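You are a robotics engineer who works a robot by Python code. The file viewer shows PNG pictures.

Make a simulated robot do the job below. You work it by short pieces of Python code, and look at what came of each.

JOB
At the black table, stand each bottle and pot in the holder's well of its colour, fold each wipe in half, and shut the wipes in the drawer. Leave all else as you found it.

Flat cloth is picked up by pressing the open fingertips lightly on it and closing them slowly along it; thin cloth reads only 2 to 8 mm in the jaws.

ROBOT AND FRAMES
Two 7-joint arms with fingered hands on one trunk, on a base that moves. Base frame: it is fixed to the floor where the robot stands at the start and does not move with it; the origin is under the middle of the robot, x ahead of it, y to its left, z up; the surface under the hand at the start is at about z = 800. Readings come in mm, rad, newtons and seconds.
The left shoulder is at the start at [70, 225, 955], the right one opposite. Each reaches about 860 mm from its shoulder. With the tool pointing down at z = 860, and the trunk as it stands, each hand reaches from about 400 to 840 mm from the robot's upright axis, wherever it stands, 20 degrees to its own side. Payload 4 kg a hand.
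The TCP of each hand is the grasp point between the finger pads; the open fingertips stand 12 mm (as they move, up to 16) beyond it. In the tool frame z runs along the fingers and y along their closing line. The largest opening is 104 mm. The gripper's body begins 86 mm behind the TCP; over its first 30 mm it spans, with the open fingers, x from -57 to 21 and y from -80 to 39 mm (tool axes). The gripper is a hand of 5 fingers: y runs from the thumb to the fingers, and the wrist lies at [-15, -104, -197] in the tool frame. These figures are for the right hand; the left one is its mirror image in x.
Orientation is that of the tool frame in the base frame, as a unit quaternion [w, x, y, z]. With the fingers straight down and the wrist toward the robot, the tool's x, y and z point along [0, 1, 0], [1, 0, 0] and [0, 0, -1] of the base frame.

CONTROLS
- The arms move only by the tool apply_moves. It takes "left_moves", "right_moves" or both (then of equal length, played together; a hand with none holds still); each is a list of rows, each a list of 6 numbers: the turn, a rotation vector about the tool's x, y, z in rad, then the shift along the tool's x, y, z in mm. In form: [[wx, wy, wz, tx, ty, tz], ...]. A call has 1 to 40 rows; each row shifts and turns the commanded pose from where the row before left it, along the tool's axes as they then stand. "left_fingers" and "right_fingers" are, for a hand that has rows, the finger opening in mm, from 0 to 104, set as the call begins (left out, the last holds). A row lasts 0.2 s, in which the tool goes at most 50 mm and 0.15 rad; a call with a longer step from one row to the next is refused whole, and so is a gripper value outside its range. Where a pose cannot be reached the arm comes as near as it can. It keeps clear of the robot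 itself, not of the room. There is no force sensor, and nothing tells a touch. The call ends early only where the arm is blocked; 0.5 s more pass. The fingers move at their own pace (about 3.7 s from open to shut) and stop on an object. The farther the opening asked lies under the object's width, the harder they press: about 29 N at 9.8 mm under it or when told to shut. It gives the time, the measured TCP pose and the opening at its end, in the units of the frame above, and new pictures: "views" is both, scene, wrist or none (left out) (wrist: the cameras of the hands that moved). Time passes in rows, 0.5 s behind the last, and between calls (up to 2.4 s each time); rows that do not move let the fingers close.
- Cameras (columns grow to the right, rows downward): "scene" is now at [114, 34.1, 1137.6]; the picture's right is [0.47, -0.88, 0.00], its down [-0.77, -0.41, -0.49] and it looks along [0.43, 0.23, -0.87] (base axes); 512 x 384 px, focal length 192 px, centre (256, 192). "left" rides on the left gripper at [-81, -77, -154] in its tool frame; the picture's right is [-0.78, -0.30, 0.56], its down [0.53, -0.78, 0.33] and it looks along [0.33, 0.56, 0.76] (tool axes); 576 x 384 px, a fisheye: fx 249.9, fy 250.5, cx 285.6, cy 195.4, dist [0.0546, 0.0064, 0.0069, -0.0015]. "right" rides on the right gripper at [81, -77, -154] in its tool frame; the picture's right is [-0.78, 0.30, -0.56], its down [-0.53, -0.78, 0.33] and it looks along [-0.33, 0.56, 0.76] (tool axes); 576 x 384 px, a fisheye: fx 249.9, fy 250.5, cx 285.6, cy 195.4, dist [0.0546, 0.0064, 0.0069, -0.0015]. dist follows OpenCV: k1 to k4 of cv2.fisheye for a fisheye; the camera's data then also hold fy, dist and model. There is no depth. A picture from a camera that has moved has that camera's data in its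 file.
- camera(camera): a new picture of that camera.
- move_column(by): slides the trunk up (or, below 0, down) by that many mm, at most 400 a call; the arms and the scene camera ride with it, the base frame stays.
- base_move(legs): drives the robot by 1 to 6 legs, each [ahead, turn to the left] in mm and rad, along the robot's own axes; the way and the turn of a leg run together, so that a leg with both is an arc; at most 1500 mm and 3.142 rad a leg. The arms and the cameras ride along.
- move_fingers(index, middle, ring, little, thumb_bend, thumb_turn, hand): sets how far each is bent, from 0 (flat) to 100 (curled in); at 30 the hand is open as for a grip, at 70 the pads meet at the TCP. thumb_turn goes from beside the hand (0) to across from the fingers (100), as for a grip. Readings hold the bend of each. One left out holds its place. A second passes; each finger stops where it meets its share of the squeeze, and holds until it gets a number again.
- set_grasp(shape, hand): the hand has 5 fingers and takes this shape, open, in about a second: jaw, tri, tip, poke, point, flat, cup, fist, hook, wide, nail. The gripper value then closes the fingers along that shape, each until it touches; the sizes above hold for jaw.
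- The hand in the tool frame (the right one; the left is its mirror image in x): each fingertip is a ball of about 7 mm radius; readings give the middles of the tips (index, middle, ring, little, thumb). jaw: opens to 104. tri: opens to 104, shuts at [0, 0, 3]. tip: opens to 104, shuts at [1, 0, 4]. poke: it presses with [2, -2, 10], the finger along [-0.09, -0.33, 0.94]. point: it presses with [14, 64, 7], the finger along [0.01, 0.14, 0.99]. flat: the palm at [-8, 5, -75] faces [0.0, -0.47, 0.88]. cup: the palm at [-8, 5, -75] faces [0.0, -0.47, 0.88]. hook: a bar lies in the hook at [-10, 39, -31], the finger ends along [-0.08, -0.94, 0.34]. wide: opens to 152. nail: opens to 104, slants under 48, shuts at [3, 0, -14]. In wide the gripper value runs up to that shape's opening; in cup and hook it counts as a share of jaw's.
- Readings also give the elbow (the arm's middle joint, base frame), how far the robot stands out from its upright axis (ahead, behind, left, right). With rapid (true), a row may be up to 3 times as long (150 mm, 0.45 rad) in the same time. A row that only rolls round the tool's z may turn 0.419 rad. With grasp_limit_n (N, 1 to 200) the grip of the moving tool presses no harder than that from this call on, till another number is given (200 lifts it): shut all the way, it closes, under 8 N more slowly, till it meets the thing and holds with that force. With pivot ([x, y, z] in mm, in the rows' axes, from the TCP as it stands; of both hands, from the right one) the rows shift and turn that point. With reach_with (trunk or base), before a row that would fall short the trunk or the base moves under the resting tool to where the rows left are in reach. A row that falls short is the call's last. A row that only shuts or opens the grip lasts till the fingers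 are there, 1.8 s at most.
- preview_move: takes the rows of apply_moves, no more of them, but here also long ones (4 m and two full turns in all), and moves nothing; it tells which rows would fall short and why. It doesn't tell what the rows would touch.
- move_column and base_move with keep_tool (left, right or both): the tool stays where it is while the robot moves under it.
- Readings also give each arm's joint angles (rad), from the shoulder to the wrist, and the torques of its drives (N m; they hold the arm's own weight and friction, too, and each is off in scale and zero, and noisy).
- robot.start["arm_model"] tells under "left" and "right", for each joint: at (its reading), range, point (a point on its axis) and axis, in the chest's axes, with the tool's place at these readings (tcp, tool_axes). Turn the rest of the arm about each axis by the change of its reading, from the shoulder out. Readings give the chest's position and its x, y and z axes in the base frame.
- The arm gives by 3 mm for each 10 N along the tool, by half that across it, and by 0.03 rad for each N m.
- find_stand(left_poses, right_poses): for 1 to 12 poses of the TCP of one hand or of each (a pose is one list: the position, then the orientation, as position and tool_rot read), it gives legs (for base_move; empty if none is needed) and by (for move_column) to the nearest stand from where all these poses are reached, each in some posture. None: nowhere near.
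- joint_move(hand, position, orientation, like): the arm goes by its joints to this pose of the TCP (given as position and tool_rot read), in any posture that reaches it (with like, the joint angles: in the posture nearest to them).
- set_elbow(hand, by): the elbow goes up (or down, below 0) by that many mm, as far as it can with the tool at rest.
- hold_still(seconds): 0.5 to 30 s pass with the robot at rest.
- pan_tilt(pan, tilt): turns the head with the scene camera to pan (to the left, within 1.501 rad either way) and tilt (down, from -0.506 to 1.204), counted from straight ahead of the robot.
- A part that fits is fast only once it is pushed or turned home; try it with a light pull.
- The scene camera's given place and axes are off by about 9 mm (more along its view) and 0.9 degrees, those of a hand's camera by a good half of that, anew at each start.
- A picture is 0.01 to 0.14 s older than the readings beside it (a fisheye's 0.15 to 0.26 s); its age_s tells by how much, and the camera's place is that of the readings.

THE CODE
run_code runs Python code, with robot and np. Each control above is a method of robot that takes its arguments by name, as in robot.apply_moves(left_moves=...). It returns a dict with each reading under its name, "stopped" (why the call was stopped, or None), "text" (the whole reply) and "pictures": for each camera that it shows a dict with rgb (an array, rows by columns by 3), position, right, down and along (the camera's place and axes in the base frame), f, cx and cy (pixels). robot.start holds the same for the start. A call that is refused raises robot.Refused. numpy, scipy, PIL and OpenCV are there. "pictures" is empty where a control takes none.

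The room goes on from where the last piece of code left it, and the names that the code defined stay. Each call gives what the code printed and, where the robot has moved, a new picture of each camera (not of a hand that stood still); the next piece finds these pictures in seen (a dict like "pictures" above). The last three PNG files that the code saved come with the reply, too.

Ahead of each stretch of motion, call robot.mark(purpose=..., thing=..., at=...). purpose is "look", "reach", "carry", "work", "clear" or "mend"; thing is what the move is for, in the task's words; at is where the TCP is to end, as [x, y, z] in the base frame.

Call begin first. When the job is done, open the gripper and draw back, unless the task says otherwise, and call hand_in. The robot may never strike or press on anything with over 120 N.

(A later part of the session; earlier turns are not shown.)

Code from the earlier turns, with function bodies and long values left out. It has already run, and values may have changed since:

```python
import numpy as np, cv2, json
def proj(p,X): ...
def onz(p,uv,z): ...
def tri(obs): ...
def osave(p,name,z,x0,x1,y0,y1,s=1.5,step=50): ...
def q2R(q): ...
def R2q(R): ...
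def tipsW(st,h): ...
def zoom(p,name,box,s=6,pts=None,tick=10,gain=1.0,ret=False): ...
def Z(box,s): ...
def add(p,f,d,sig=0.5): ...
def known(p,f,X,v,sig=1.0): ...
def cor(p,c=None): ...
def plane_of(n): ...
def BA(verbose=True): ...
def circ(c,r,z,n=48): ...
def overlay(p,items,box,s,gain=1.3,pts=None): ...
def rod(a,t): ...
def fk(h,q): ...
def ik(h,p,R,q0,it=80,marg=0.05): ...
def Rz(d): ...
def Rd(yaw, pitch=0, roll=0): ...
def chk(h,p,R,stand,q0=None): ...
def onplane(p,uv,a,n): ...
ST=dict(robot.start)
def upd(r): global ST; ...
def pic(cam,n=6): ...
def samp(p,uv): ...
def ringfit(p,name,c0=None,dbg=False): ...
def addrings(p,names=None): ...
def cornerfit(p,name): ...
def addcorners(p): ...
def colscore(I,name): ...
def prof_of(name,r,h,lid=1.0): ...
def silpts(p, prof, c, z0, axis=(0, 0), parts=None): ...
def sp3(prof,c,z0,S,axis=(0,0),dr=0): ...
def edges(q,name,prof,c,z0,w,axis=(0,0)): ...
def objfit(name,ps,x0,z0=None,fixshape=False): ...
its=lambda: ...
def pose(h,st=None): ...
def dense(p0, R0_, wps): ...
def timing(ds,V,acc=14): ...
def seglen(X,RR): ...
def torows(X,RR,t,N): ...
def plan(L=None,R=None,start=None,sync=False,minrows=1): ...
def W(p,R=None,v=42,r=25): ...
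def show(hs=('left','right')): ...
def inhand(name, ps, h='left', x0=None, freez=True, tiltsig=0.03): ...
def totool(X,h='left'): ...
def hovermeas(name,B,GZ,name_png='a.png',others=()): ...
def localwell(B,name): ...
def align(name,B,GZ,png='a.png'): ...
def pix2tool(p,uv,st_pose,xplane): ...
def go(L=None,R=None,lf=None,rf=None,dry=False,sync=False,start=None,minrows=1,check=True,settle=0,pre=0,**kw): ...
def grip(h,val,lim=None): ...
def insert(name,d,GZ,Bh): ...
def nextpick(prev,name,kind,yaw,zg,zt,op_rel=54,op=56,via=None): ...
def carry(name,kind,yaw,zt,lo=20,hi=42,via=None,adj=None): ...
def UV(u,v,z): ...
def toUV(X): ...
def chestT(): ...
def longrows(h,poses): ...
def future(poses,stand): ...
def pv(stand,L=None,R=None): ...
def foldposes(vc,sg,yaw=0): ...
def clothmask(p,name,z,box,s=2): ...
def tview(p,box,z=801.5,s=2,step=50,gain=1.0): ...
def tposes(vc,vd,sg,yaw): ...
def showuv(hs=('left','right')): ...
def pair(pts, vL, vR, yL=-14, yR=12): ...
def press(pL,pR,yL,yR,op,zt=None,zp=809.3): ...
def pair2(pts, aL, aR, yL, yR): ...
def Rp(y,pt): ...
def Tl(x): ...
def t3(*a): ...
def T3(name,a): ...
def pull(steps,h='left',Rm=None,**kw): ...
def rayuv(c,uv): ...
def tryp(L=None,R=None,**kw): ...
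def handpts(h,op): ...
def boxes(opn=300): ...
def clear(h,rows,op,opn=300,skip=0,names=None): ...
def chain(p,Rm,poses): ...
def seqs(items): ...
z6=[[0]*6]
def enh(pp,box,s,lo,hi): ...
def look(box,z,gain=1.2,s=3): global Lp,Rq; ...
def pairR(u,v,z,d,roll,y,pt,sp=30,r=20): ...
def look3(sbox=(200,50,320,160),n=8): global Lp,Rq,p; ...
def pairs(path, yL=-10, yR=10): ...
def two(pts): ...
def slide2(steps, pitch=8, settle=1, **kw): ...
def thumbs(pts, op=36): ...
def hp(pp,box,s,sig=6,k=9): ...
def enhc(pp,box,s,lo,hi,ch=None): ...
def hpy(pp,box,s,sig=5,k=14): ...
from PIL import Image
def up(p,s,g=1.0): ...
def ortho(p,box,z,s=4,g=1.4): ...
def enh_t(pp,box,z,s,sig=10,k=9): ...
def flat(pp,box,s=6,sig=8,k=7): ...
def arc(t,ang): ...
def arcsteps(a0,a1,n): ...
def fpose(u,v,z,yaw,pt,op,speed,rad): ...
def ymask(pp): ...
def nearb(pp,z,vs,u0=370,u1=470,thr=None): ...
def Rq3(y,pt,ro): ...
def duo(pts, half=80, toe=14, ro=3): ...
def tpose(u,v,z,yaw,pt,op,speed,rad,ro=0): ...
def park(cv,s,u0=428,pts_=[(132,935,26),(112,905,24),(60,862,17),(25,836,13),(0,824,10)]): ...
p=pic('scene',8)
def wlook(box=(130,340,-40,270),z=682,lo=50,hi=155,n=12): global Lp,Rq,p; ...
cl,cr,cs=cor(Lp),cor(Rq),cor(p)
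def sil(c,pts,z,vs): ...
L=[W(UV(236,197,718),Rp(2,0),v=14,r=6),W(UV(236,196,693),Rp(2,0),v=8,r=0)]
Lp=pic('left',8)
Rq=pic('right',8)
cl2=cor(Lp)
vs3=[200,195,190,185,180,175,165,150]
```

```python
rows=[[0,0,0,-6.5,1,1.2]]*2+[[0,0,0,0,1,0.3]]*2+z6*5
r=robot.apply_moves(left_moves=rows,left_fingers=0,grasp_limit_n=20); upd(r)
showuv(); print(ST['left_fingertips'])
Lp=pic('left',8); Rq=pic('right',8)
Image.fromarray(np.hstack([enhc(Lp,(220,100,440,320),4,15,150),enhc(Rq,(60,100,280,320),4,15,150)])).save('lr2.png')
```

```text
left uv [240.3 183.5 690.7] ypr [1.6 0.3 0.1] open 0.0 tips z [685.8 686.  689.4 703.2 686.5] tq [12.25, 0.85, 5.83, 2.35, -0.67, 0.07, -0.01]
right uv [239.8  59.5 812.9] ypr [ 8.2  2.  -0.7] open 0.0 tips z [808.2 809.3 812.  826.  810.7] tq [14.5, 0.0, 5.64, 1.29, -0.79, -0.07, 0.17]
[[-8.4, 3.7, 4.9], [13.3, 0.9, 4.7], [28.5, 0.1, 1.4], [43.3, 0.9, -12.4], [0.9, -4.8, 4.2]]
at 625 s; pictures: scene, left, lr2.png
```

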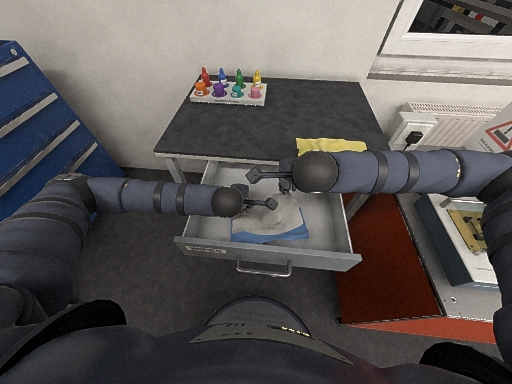

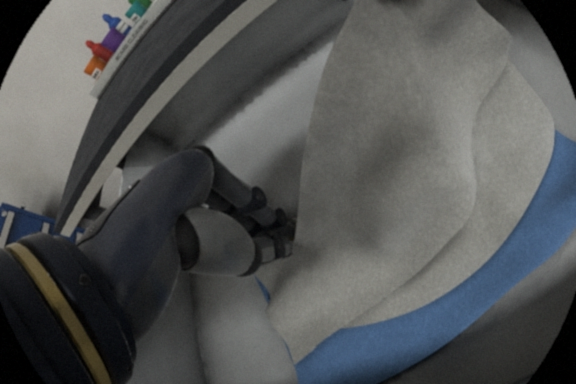

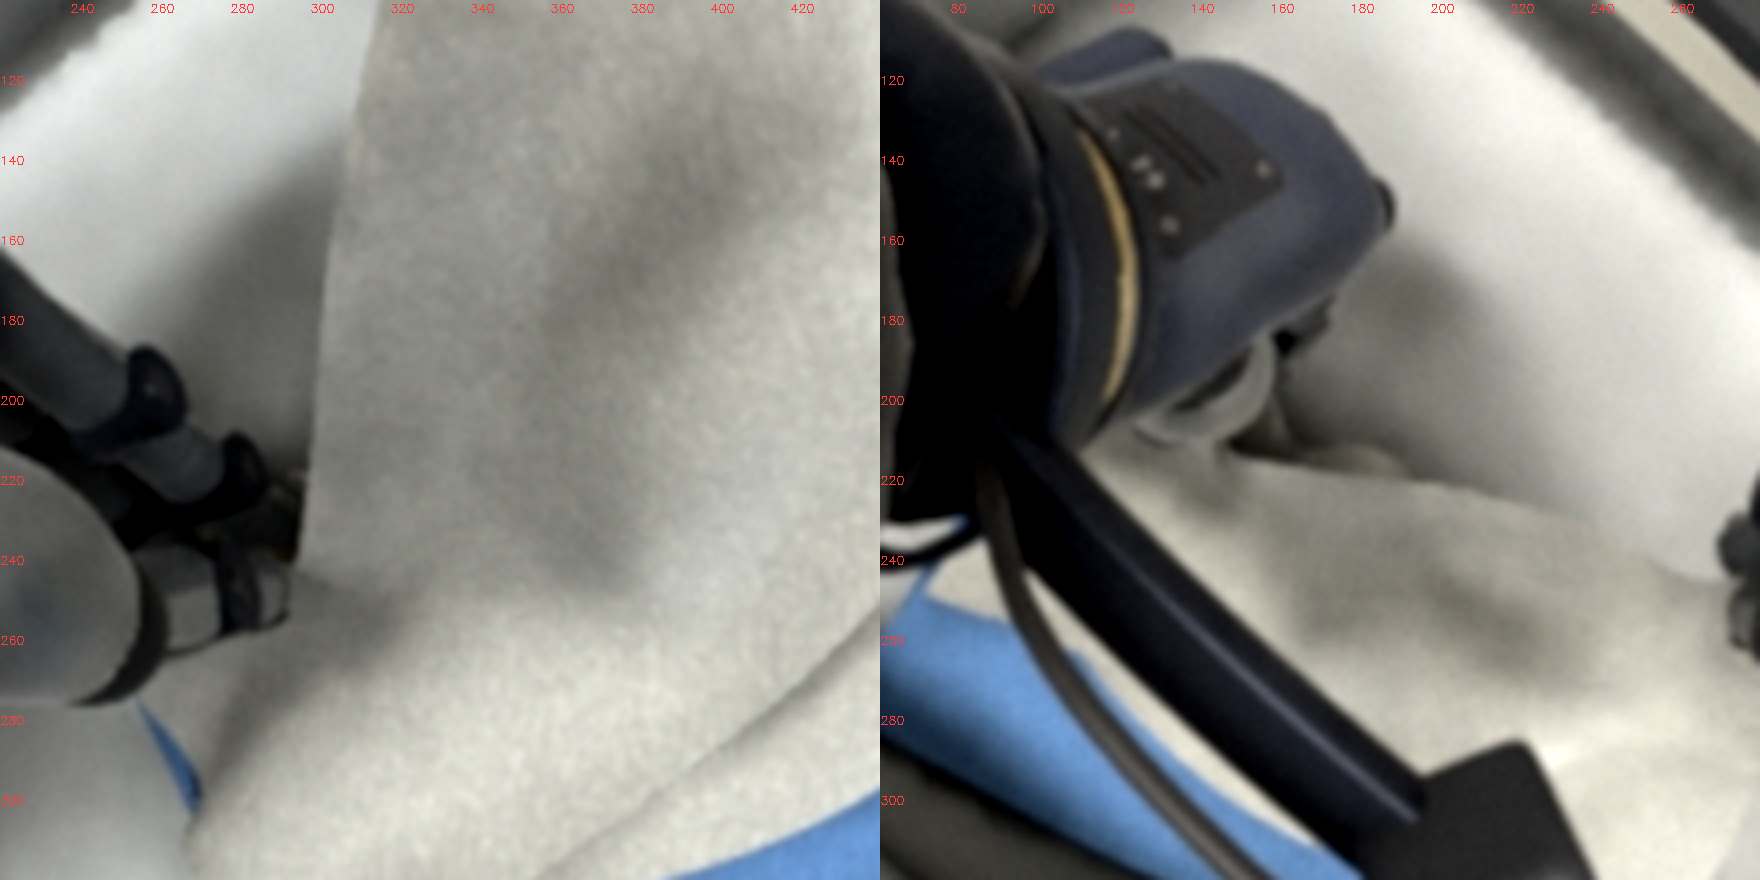

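```python
robot.mark(purpose="carry",thing="white wipe",at=list(map(float,UV(560,95,822))))
Q=duo([(250,132,822,0,4,20,0)],half=85,toe=13,ro=3)
Q['L']=[W(UV(241,190,712),Rq3(-3,1,-1),v=9,r=8),W(UV(244,208,760),Rq3(-10,2,-3),v=16,r=20)]+Q['L']
Q['R']=[W(UV(241,57,813),Rq3(10,2,1),v=9,r=1),W(UV(244,50,815),Rq3(13,3,3),v=16,r=2)]+Q['R']
print(tryp(**Q,sync=True))
r=go(**Q,sync=True,settle=0)
showuv(); print(ST['left_fingertips'], ST['right_fingertips'])
Lp=pic('left',8); Rq=pic('right',8); p=pic('scene',8)
Image.fromarray(np.hstack([enhc(Lp,(220,20,540,360),3,25,160),enhc(Rq,(36,20,356,360),3,25,160)])).save('lr2.png')
Image.fromarray(enhc(p,(205,150,320,250),10,50,210)).save('c.png')
```

```text
(11, 'every row is in reach')
left [220.1 248.3 821.3] yaw/pitch/roll [-5.1  4.3 -2.1] open 0.0 elbow [-8.0, 571.0, 1002.0] q [1.32, 0.9, -1.47, 2.31, 0.73, -1.32, 1.27]
right [241.8  79.4 822.2] yaw/pitch/roll [20.2  4.6  2.5] open 0.0 elbow [162.0, -294.0, 1016.0] q [1.43, 0.65, -1.58, 2.23, -2.43, 1.39, -1.7]
t 627.2 base [-229.5, 71.3, 0.132] chest z 1054.7
left uv [250.6 217.4 821.3] ypr [-12.6   4.3  -2.1] open 0.0 tips z [817.  818.2 820.4 832.2 818.6] tq [12.69, 0.4, 7.09, 0.84, -0.85, 0.26, 0.11]
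right uv [250.1  47.2 822.2] ypr [12.7  4.6  2.5] open 0.0 tips z [818.  818.2 819.8 833.  819.7] tq [14.44, 0.59, 5.76, 1.11, -0.74, -0.19, 0.15]
[[-8.4, 3.7, 4.9], [9.3, -2.8, 2.6], [28.4, -0.2, -0.1], [43.3, 0.9, -12.4], [-0.3, -3.2, 2.5]] [[6.6, 4.1, 4.8], [-9.8, 4.2, 3.9], [-27.0, -0.4, 1.2], [-42.5, 1.6, -12.6], [0.3, -7.5, 1.9]]
at 628 s; pictures: scene, right, left, lr2.png, c.png
```

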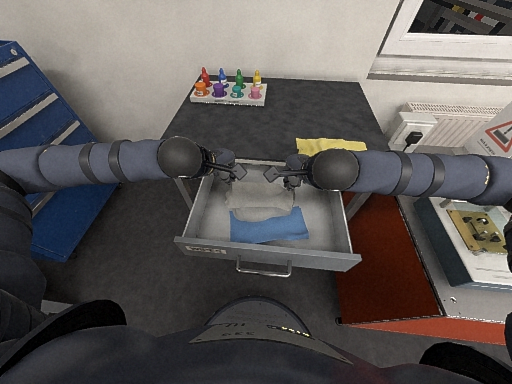

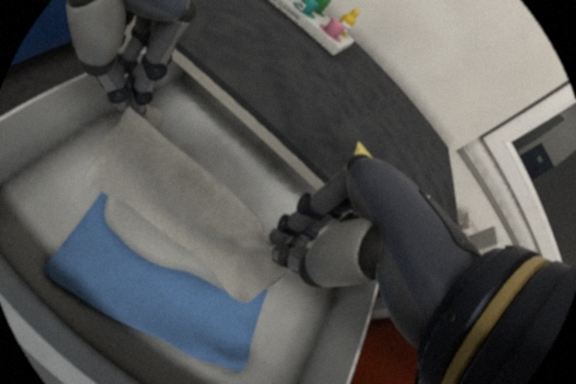

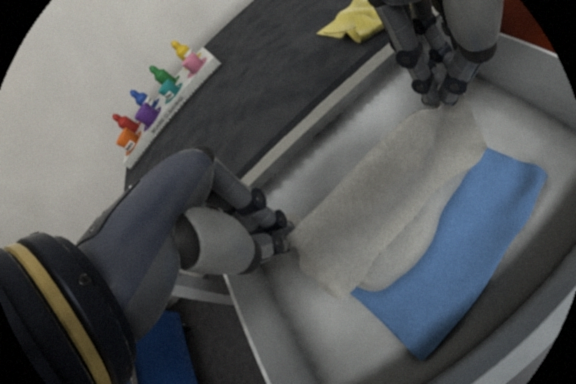

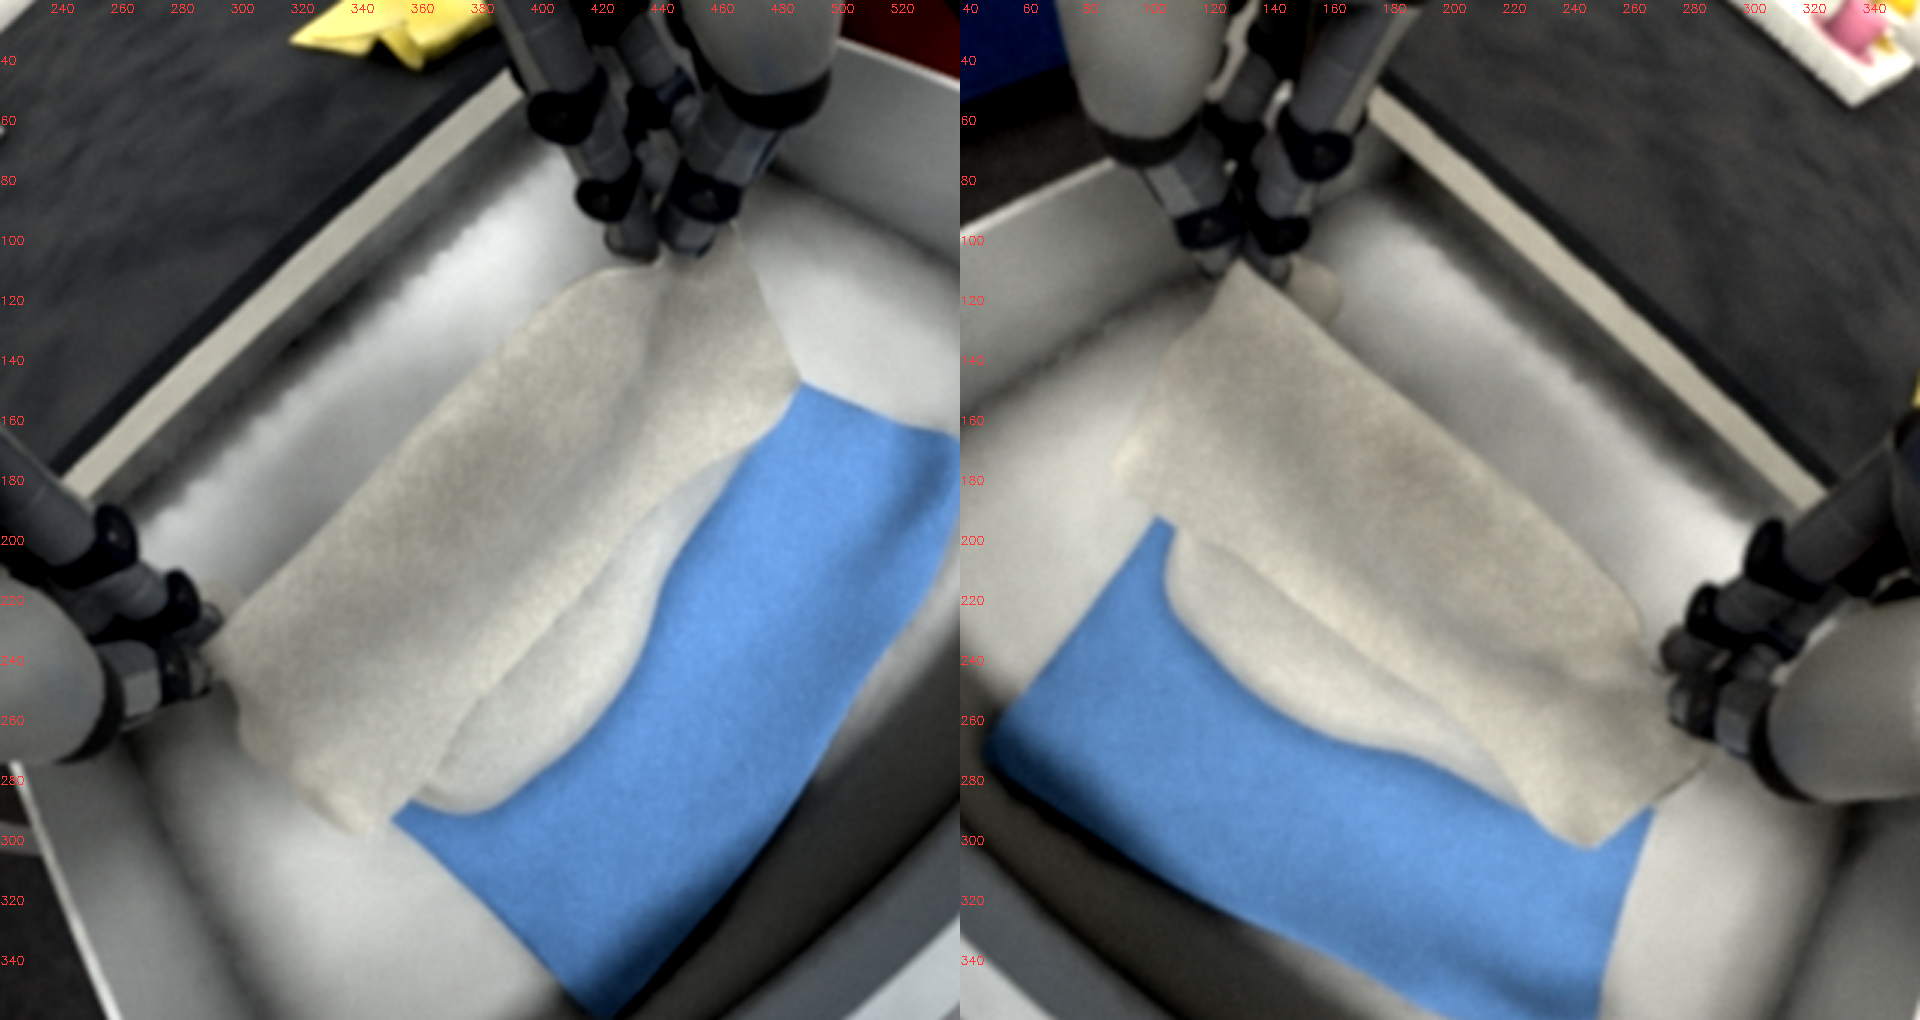

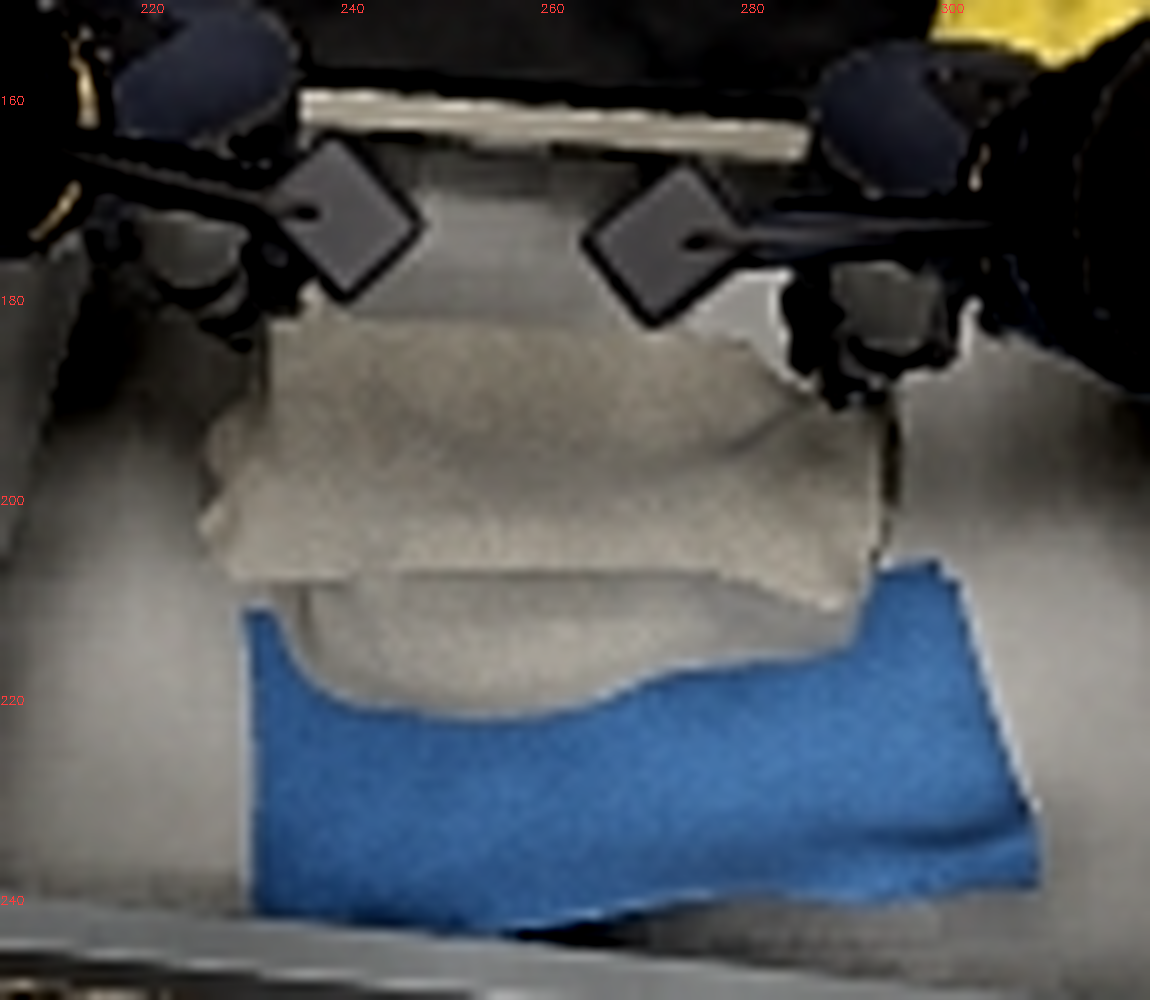

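```python
Q=duo([(275,145,910,0,7,24,30),(330,165,980,0,11,26,25),(398,170,982,0,12,20,0)],half=84,toe=13,ro=3)
print(tryp(**Q,sync=True))
r=go(**Q,sync=True,settle=2)
showuv(); print(ST['left_fingertips'], ST['right_fingertips'])
look3((190,60,330,260),6)
```

```text
(12, 'every row is in reach')
left [360.3 303.9 981.8] yaw/pitch/roll [-5.3 12.5 -0.3] open 0.0 elbow [19.0, 556.0, 1066.0] q [1.6, 0.82, -1.3, 1.84, 1.05, -1.24, 0.84]
right [383.2 137.8 981.4] yaw/pitch/roll [20.2 12.2  0.2] open 0.0 elbow [188.0, -224.0, 1093.0] q [1.69, 0.42, -1.42, 1.69, -2.19, 1.33, -2.05]
t 630.7 base [-229.5, 71.3, 0.132] chest z 1052.9
left uv [396.9 254.3 981.8] ypr [-12.8  12.5  -0.3] open 0.0 tips z [977.9 978.6 981.7 993.9 978.7] tq [15.62, -0.12, 7.78, -0.36, -0.82, 0.75, 0.06]
right uv [397.9  86.6 981.4] ypr [12.7 12.2  0.2] open 0.0 tips z [977.6 978.4 980.  993.9 978. ] tq [17.9, -0.06, 6.77, 0.43, -0.73, -0.44, 0.2]
[[-8.4, 3.7, 4.9], [9.3, -2.8, 2.6], [28.4, -0.2, -0.1], [43.3, 0.9, -12.4], [-0.3, -3.2, 2.5]] [[6.6, 4.1, 4.8], [-9.8, 4.2, 3.9], [-27.0, -0.4, 1.2], [-42.5, 1.6, -12.6], [0.3, -7.5, 1.9]]
at 632 s; pictures: scene, right, left, lr.png, s.png
```

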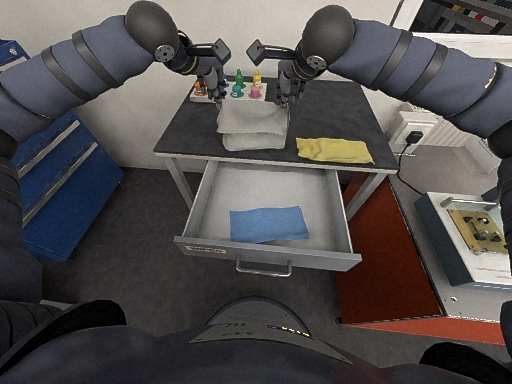

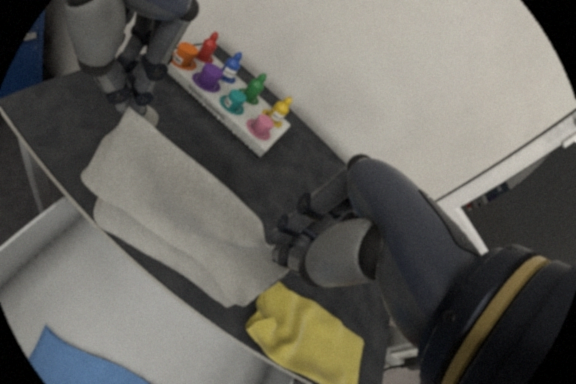

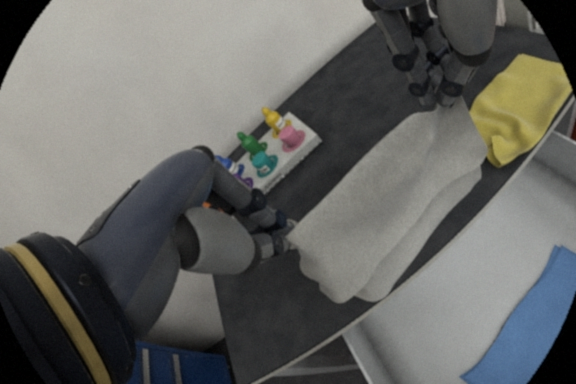

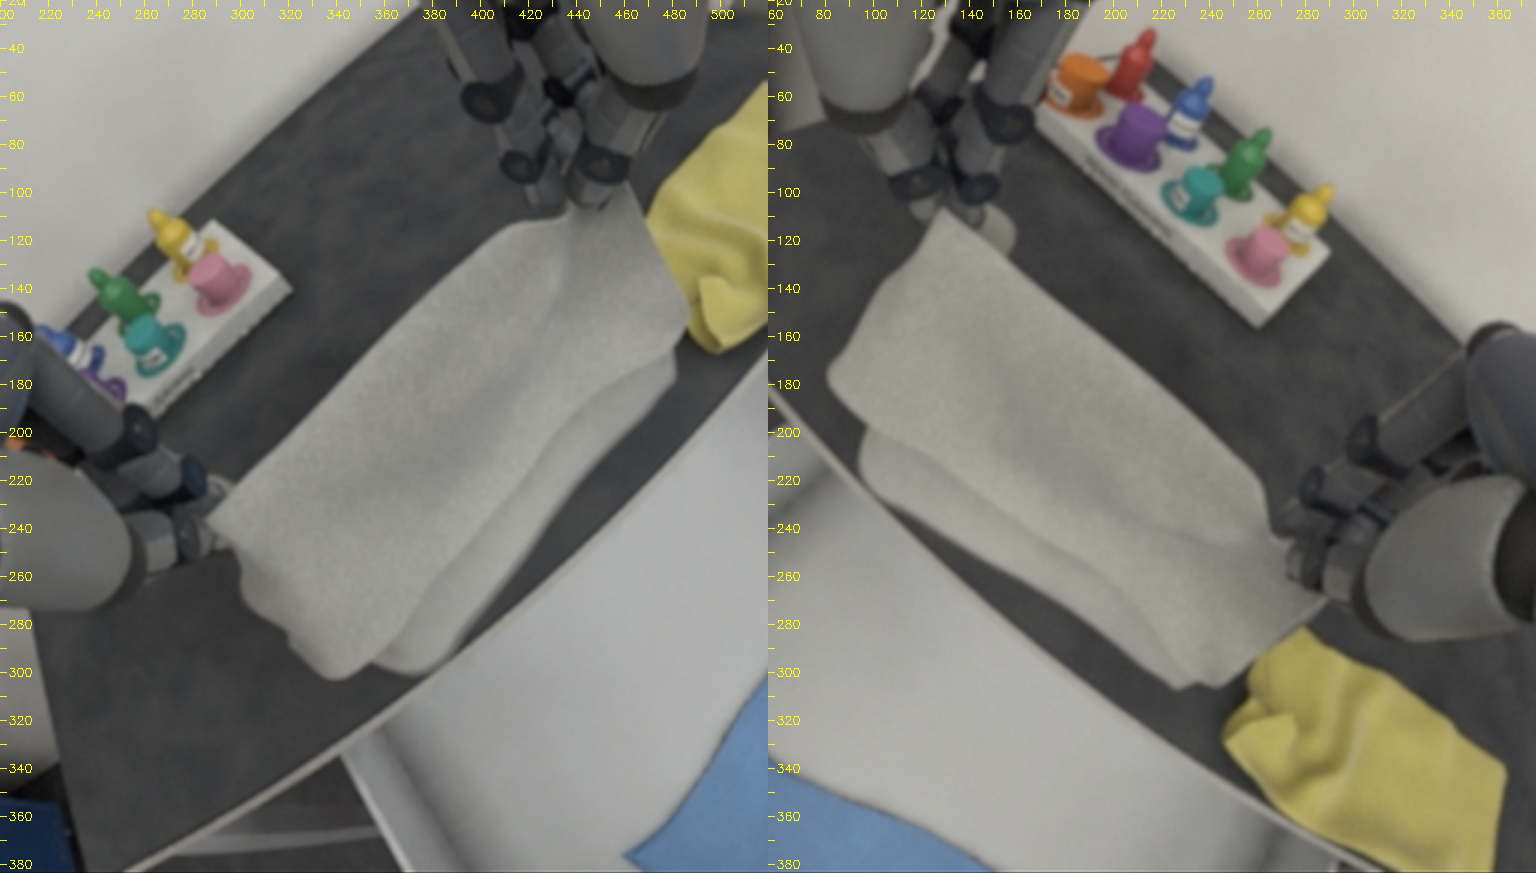

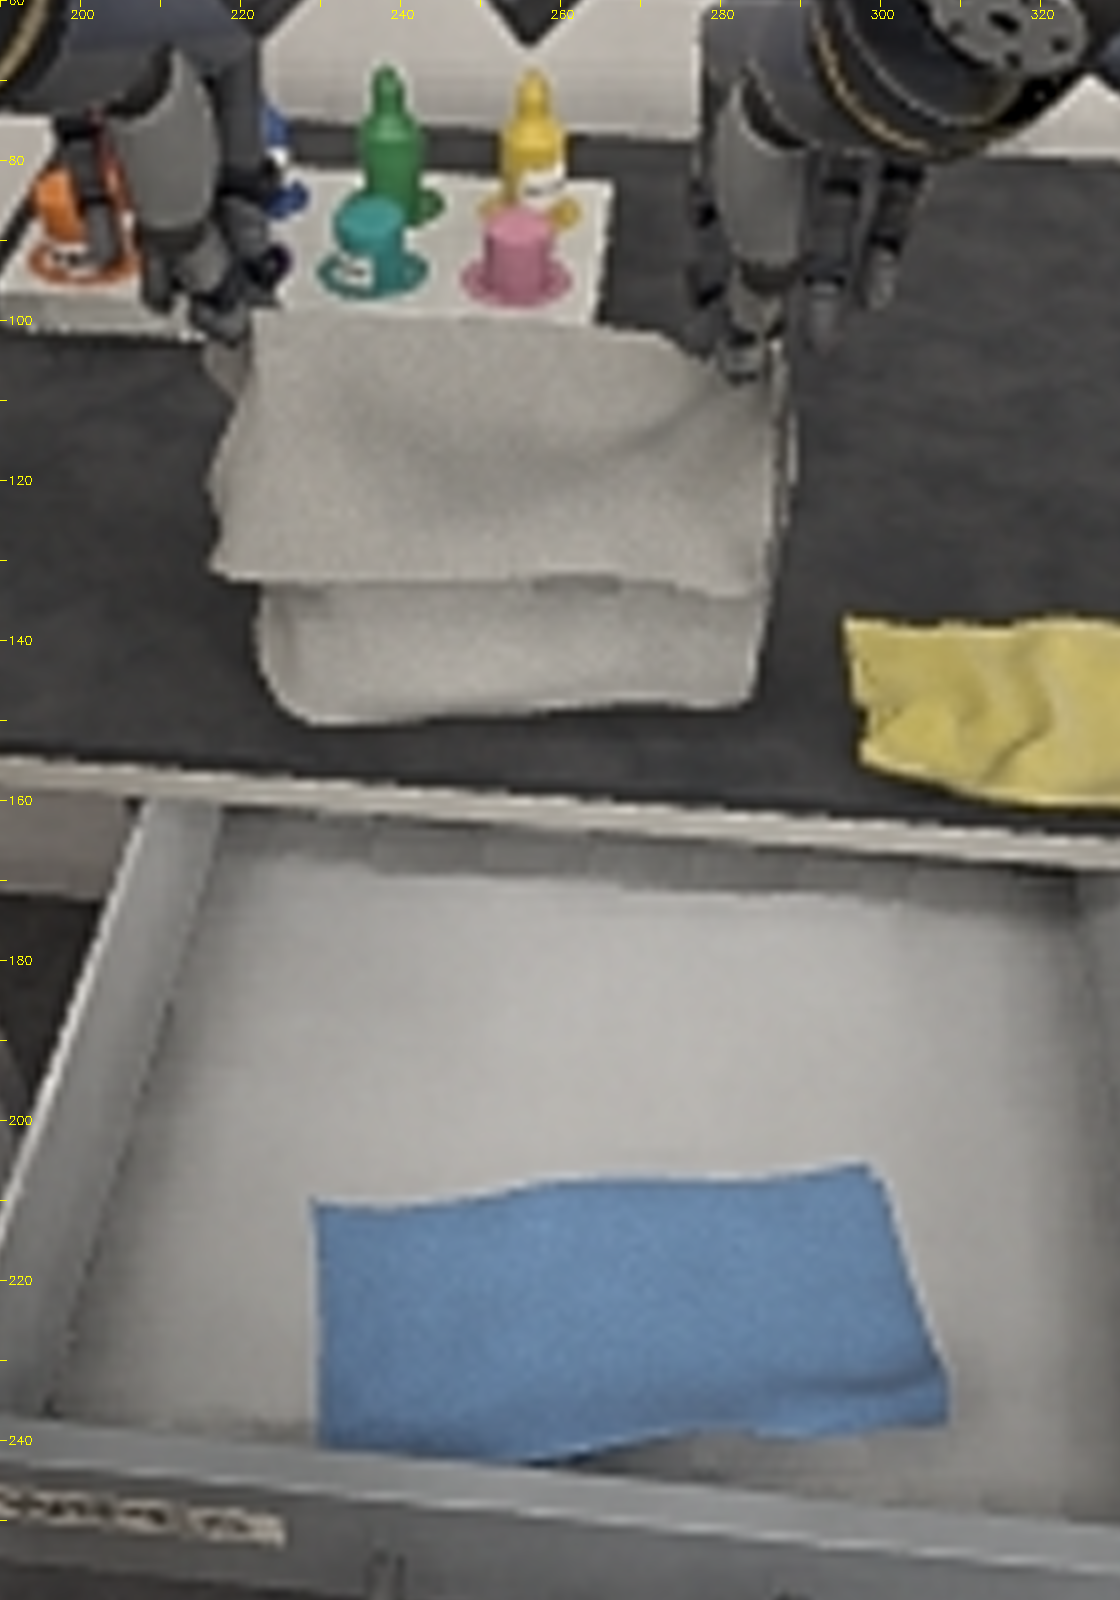

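```python
Q=duo([(520,170,984,0,17,36,30),(606,170,974,0,24,26,12),(594,170,930,0,22,17,15),(564,170,893,0,18,17,20),(500,170,856,0,13,18,20),(452,170,833,0,11,15,12),(416,170,821,0,9,11,0)],half=84,toe=13,ro=3)
print(tryp(**Q,sync=True))
robot.mark(purpose="carry",thing="white wipe",at=list(map(float,UV(416,86,821))))
r=go(**Q,sync=True,settle=1)
showuv(); print(ST['left_fingertips'], ST['right_fingertips'])
look((385,610,20,340),803,gain=1.2)
```

```text
(25, 'every row is in reach')
left [379.3 306.  821. ] yaw/pitch/roll [-5.   9.5 -0.9] open 0.0 elbow [20.0, 549.0, 994.0] q [1.31, 0.79, -1.4, 1.76, 0.79, -1.01, 0.91]
right [401.4 139.1 822. ] yaw/pitch/roll [20.3  9.6  0.7] open 0.0 elbow [188.0, -221.0, 1009.0] q [1.42, 0.41, -1.54, 1.62, -2.43, 1.13, -1.98]
t 637.1 base [-229.5, 71.3, 0.132] chest z 1053.9
left uv [416.  253.9 821. ] ypr [-12.5   9.5  -0.9] open 0.0 tips z [816.9 817.9 820.6 832.7 817.7] tq [16.11, 1.47, 7.87, 0.82, -0.51, 0.55, -0.02]
right uv [416.1  85.5 822. ] ypr [12.8  9.6  0.7] open 0.0 tips z [818.  818.7 820.4 834.2 818.9] tq [18.01, -0.6, 6.45, 1.05, -0.59, -0.34, 0.15]
[[-8.4, 3.7, 4.9], [8.8, -2.3, 2.6], [28.4, -0.2, -0.1], [43.3, 0.9, -12.4], [-0.1, -2.2, 3.0]] [[6.6, 4.1, 4.8], [-9.8, 4.2, 3.9], [-27.0, -0.4, 1.2], [-42.5, 1.6, -12.6], [0.3, -7.5, 1.9]]
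at 637 s; pictures: scene, right, left, t.png, lr.png
```

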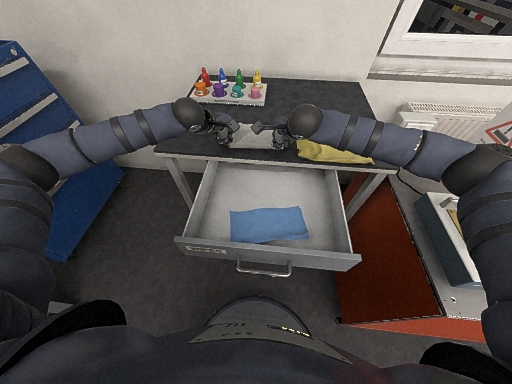

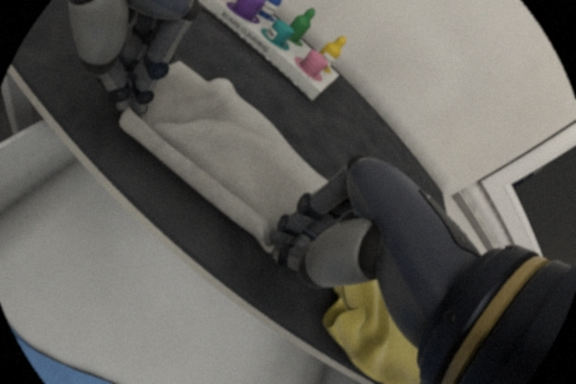

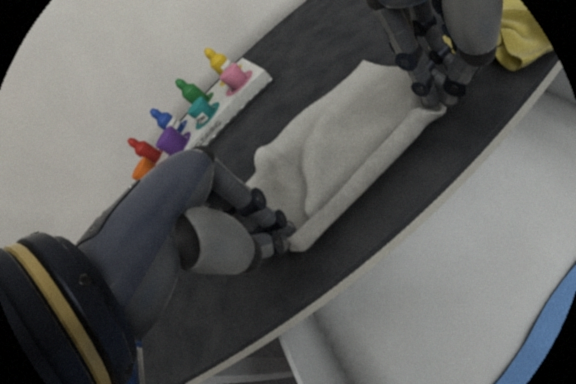

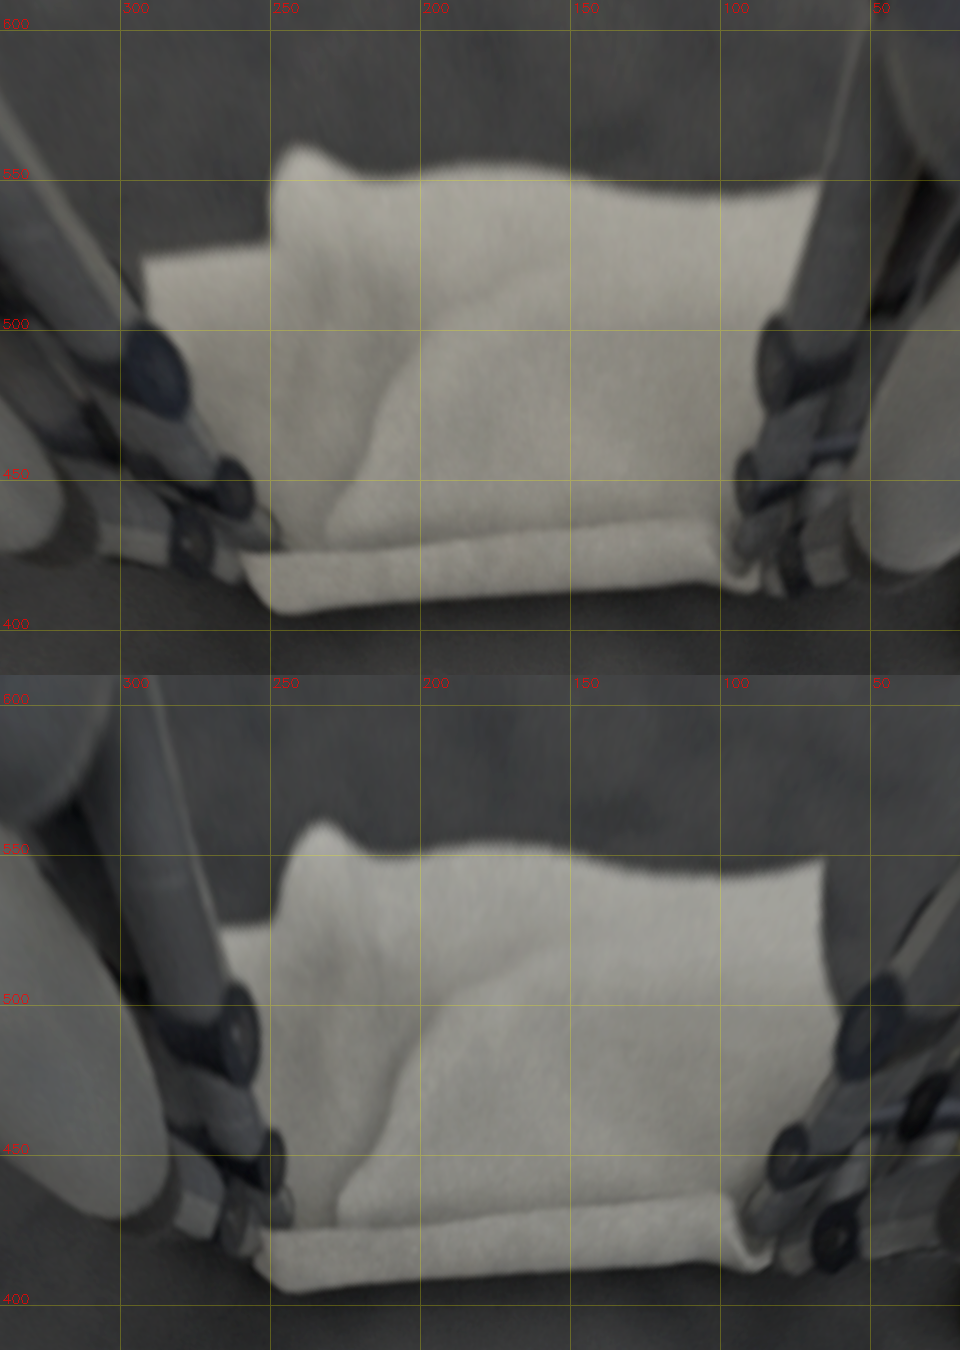

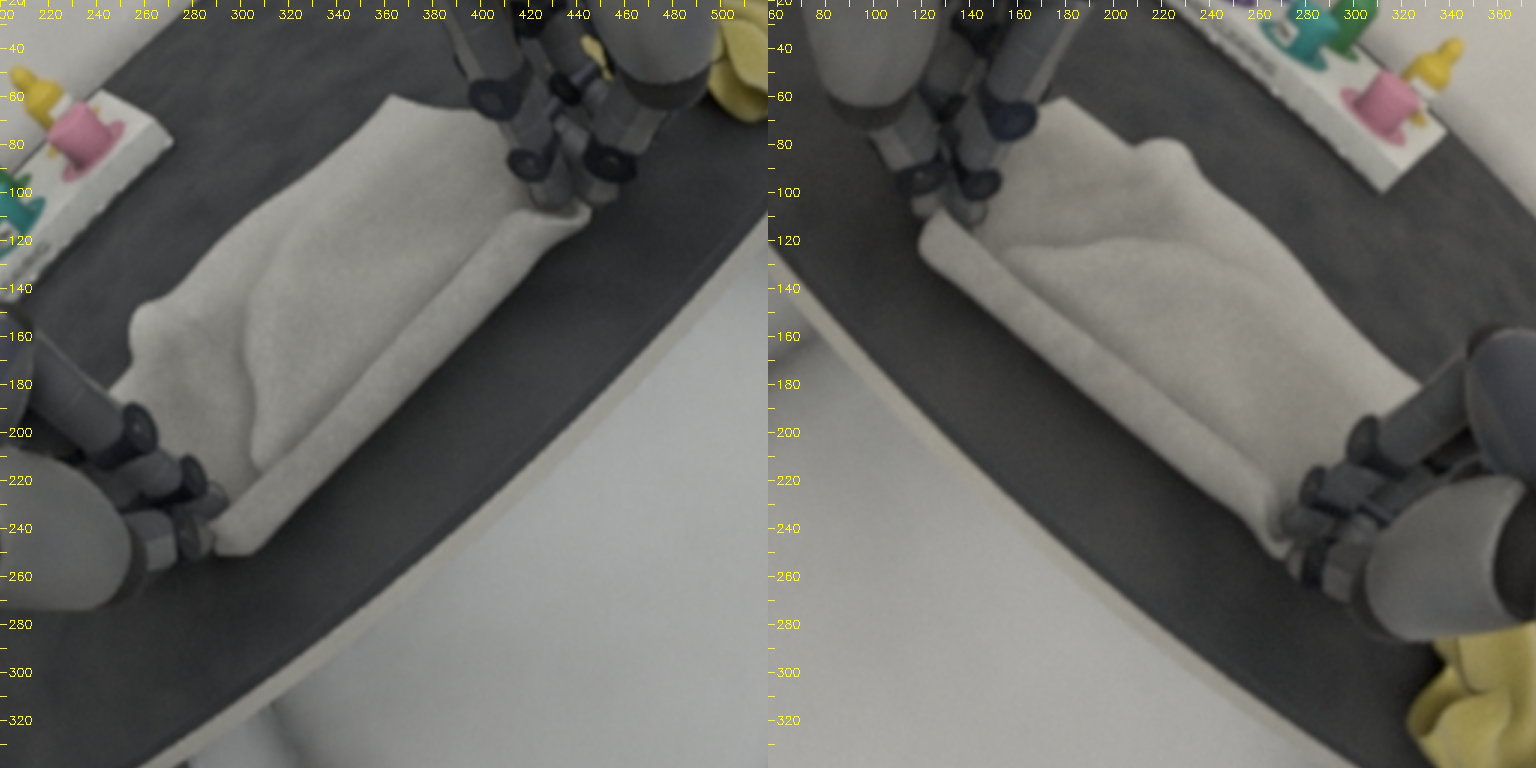

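```python
import inspect
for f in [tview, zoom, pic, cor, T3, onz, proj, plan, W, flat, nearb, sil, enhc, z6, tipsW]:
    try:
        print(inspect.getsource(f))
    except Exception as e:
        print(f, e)
showuv()
look3(sbox=(120,20,420,260))
```

```text
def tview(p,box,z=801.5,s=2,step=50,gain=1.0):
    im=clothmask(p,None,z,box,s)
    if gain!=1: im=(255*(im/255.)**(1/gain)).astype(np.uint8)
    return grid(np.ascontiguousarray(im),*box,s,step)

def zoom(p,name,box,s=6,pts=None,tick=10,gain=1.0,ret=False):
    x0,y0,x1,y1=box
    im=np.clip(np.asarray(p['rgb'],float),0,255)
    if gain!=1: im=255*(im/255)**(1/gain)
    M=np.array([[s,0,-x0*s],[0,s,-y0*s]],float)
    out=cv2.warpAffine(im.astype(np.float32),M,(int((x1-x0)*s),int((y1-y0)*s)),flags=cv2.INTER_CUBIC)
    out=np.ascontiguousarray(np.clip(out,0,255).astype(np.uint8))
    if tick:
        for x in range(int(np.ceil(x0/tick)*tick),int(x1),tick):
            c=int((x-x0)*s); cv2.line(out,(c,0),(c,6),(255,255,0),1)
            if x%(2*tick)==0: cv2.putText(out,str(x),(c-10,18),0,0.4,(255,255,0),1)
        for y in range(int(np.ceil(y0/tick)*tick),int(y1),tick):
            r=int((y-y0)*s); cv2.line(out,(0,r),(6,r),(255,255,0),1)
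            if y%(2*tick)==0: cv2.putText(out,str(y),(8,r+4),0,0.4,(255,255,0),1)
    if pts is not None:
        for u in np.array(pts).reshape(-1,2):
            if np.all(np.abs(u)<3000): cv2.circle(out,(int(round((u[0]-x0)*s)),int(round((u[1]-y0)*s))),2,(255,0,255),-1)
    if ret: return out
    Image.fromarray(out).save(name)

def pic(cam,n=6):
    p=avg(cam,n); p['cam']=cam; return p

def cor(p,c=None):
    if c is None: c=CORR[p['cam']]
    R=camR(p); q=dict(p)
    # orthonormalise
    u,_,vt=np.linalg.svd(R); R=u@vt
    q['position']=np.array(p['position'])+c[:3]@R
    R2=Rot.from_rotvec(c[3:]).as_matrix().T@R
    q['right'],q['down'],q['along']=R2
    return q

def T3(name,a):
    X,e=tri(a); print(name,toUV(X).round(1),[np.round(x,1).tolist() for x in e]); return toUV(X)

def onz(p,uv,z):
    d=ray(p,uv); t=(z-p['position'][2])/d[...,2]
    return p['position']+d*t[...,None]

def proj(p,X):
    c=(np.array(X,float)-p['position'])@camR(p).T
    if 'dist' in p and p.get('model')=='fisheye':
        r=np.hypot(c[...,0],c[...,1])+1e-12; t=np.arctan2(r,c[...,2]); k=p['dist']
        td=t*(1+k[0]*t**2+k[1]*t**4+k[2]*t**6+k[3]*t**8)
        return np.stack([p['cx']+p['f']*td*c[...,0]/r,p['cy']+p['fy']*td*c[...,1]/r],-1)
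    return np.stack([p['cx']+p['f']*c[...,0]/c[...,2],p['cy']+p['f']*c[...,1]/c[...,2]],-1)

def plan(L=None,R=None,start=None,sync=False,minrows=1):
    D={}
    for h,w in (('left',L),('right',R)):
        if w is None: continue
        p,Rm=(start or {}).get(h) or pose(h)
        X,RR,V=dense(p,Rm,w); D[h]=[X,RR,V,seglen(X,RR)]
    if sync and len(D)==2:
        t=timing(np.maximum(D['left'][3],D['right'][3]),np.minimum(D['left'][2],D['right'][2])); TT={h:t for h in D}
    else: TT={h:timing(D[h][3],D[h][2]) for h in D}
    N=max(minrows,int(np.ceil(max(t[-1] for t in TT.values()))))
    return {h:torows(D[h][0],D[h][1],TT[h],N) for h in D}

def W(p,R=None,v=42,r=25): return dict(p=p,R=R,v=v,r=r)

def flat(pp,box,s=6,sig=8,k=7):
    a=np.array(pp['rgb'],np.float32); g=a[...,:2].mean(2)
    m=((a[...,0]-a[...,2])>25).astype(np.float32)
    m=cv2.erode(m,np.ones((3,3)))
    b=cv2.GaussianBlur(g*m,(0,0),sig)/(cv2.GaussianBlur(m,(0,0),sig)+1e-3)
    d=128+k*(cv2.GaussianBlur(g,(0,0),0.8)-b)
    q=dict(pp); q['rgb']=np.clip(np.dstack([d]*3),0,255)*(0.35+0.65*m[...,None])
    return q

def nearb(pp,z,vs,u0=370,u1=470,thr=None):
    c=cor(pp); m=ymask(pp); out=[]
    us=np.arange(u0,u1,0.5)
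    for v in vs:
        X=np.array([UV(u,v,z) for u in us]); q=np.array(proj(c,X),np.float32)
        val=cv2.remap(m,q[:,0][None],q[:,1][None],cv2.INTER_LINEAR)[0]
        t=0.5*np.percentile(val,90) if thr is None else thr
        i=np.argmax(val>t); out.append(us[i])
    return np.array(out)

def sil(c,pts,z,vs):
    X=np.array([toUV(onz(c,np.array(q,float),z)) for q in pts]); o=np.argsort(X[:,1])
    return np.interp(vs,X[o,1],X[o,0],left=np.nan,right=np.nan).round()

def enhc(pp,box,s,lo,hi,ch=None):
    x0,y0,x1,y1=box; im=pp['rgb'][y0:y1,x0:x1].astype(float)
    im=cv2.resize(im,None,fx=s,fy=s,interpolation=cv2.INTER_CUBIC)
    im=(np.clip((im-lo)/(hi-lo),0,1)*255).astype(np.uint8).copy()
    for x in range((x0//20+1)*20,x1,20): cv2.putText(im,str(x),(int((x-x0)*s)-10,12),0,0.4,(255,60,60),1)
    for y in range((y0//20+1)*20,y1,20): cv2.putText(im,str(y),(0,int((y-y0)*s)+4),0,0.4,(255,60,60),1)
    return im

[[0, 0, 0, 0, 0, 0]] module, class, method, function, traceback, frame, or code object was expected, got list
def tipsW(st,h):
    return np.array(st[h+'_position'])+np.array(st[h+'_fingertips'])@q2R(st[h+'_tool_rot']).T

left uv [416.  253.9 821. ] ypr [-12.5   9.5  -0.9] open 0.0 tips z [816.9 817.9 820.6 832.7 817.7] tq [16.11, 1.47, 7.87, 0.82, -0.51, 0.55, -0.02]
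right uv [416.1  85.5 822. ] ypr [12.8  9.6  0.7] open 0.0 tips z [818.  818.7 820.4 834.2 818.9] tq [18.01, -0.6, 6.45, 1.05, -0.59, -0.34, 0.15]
at 637 s; pictures: lr.png
```

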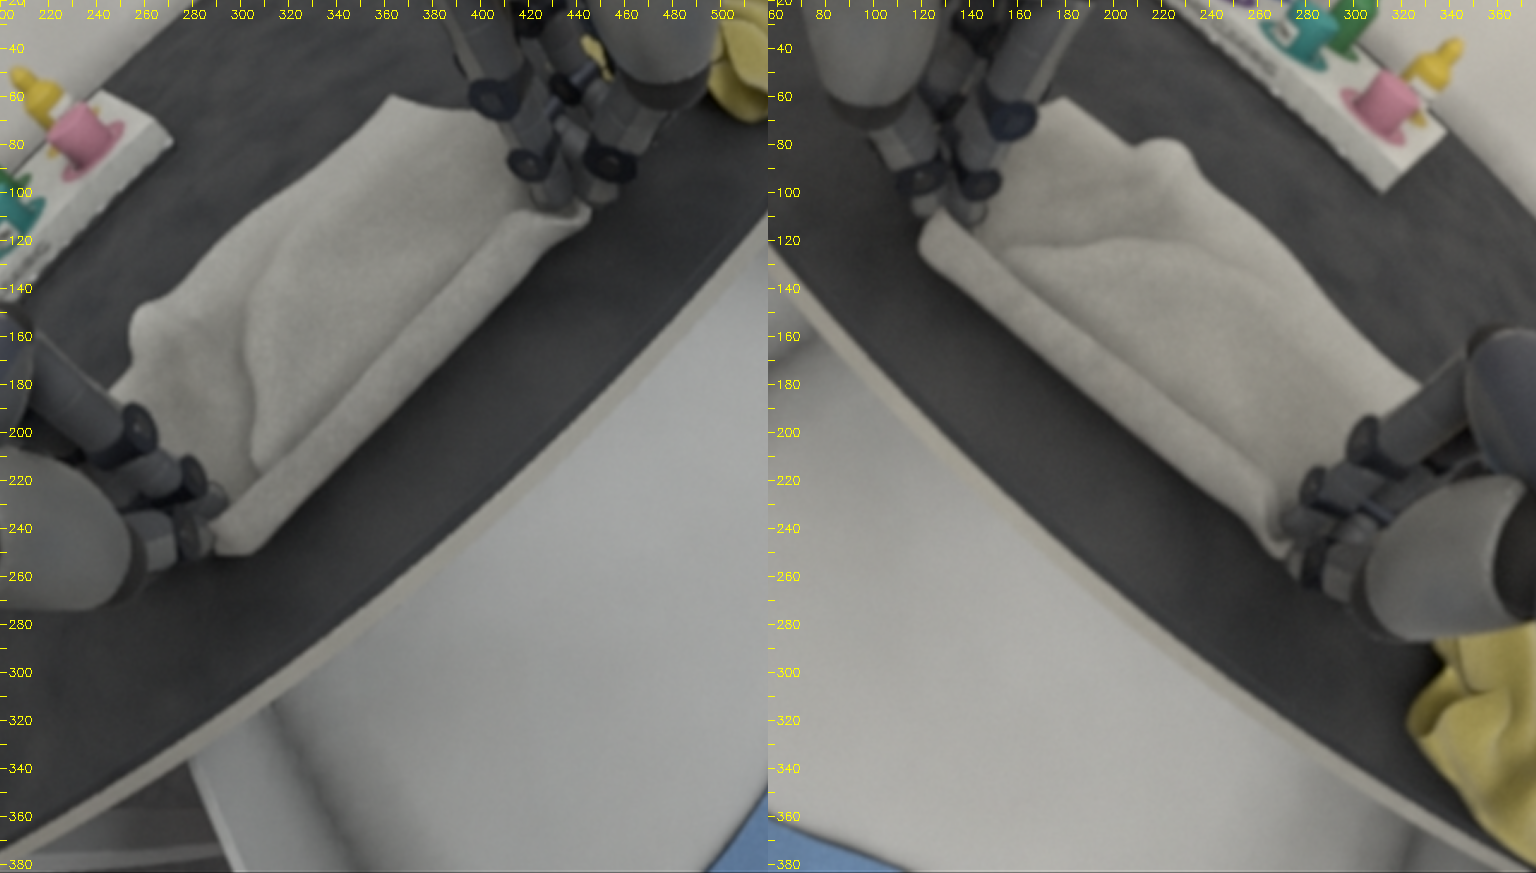

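View s.png

```text
The path s.png is not an absolute path, it should start with `/`. Maybe you meant /s.png?
```

```python
import os
print(os.getcwd())
zoom(p,'s2.png',(100,0,420,240),s=4.5,gain=1.1)
a=tview(Rq,(370,620,0,350),z=802,s=2.6,gain=1.1); b=tview(Lp,(370,620,0,350),z=802,s=2.6,gain=1.1)
Image.fromarray(np.vstack([a,b]).astype(np.uint8)).save('t3.png')
```

```text
/workdir/runs/start0
at 637 s; pictures: s2.png, t3.png
```

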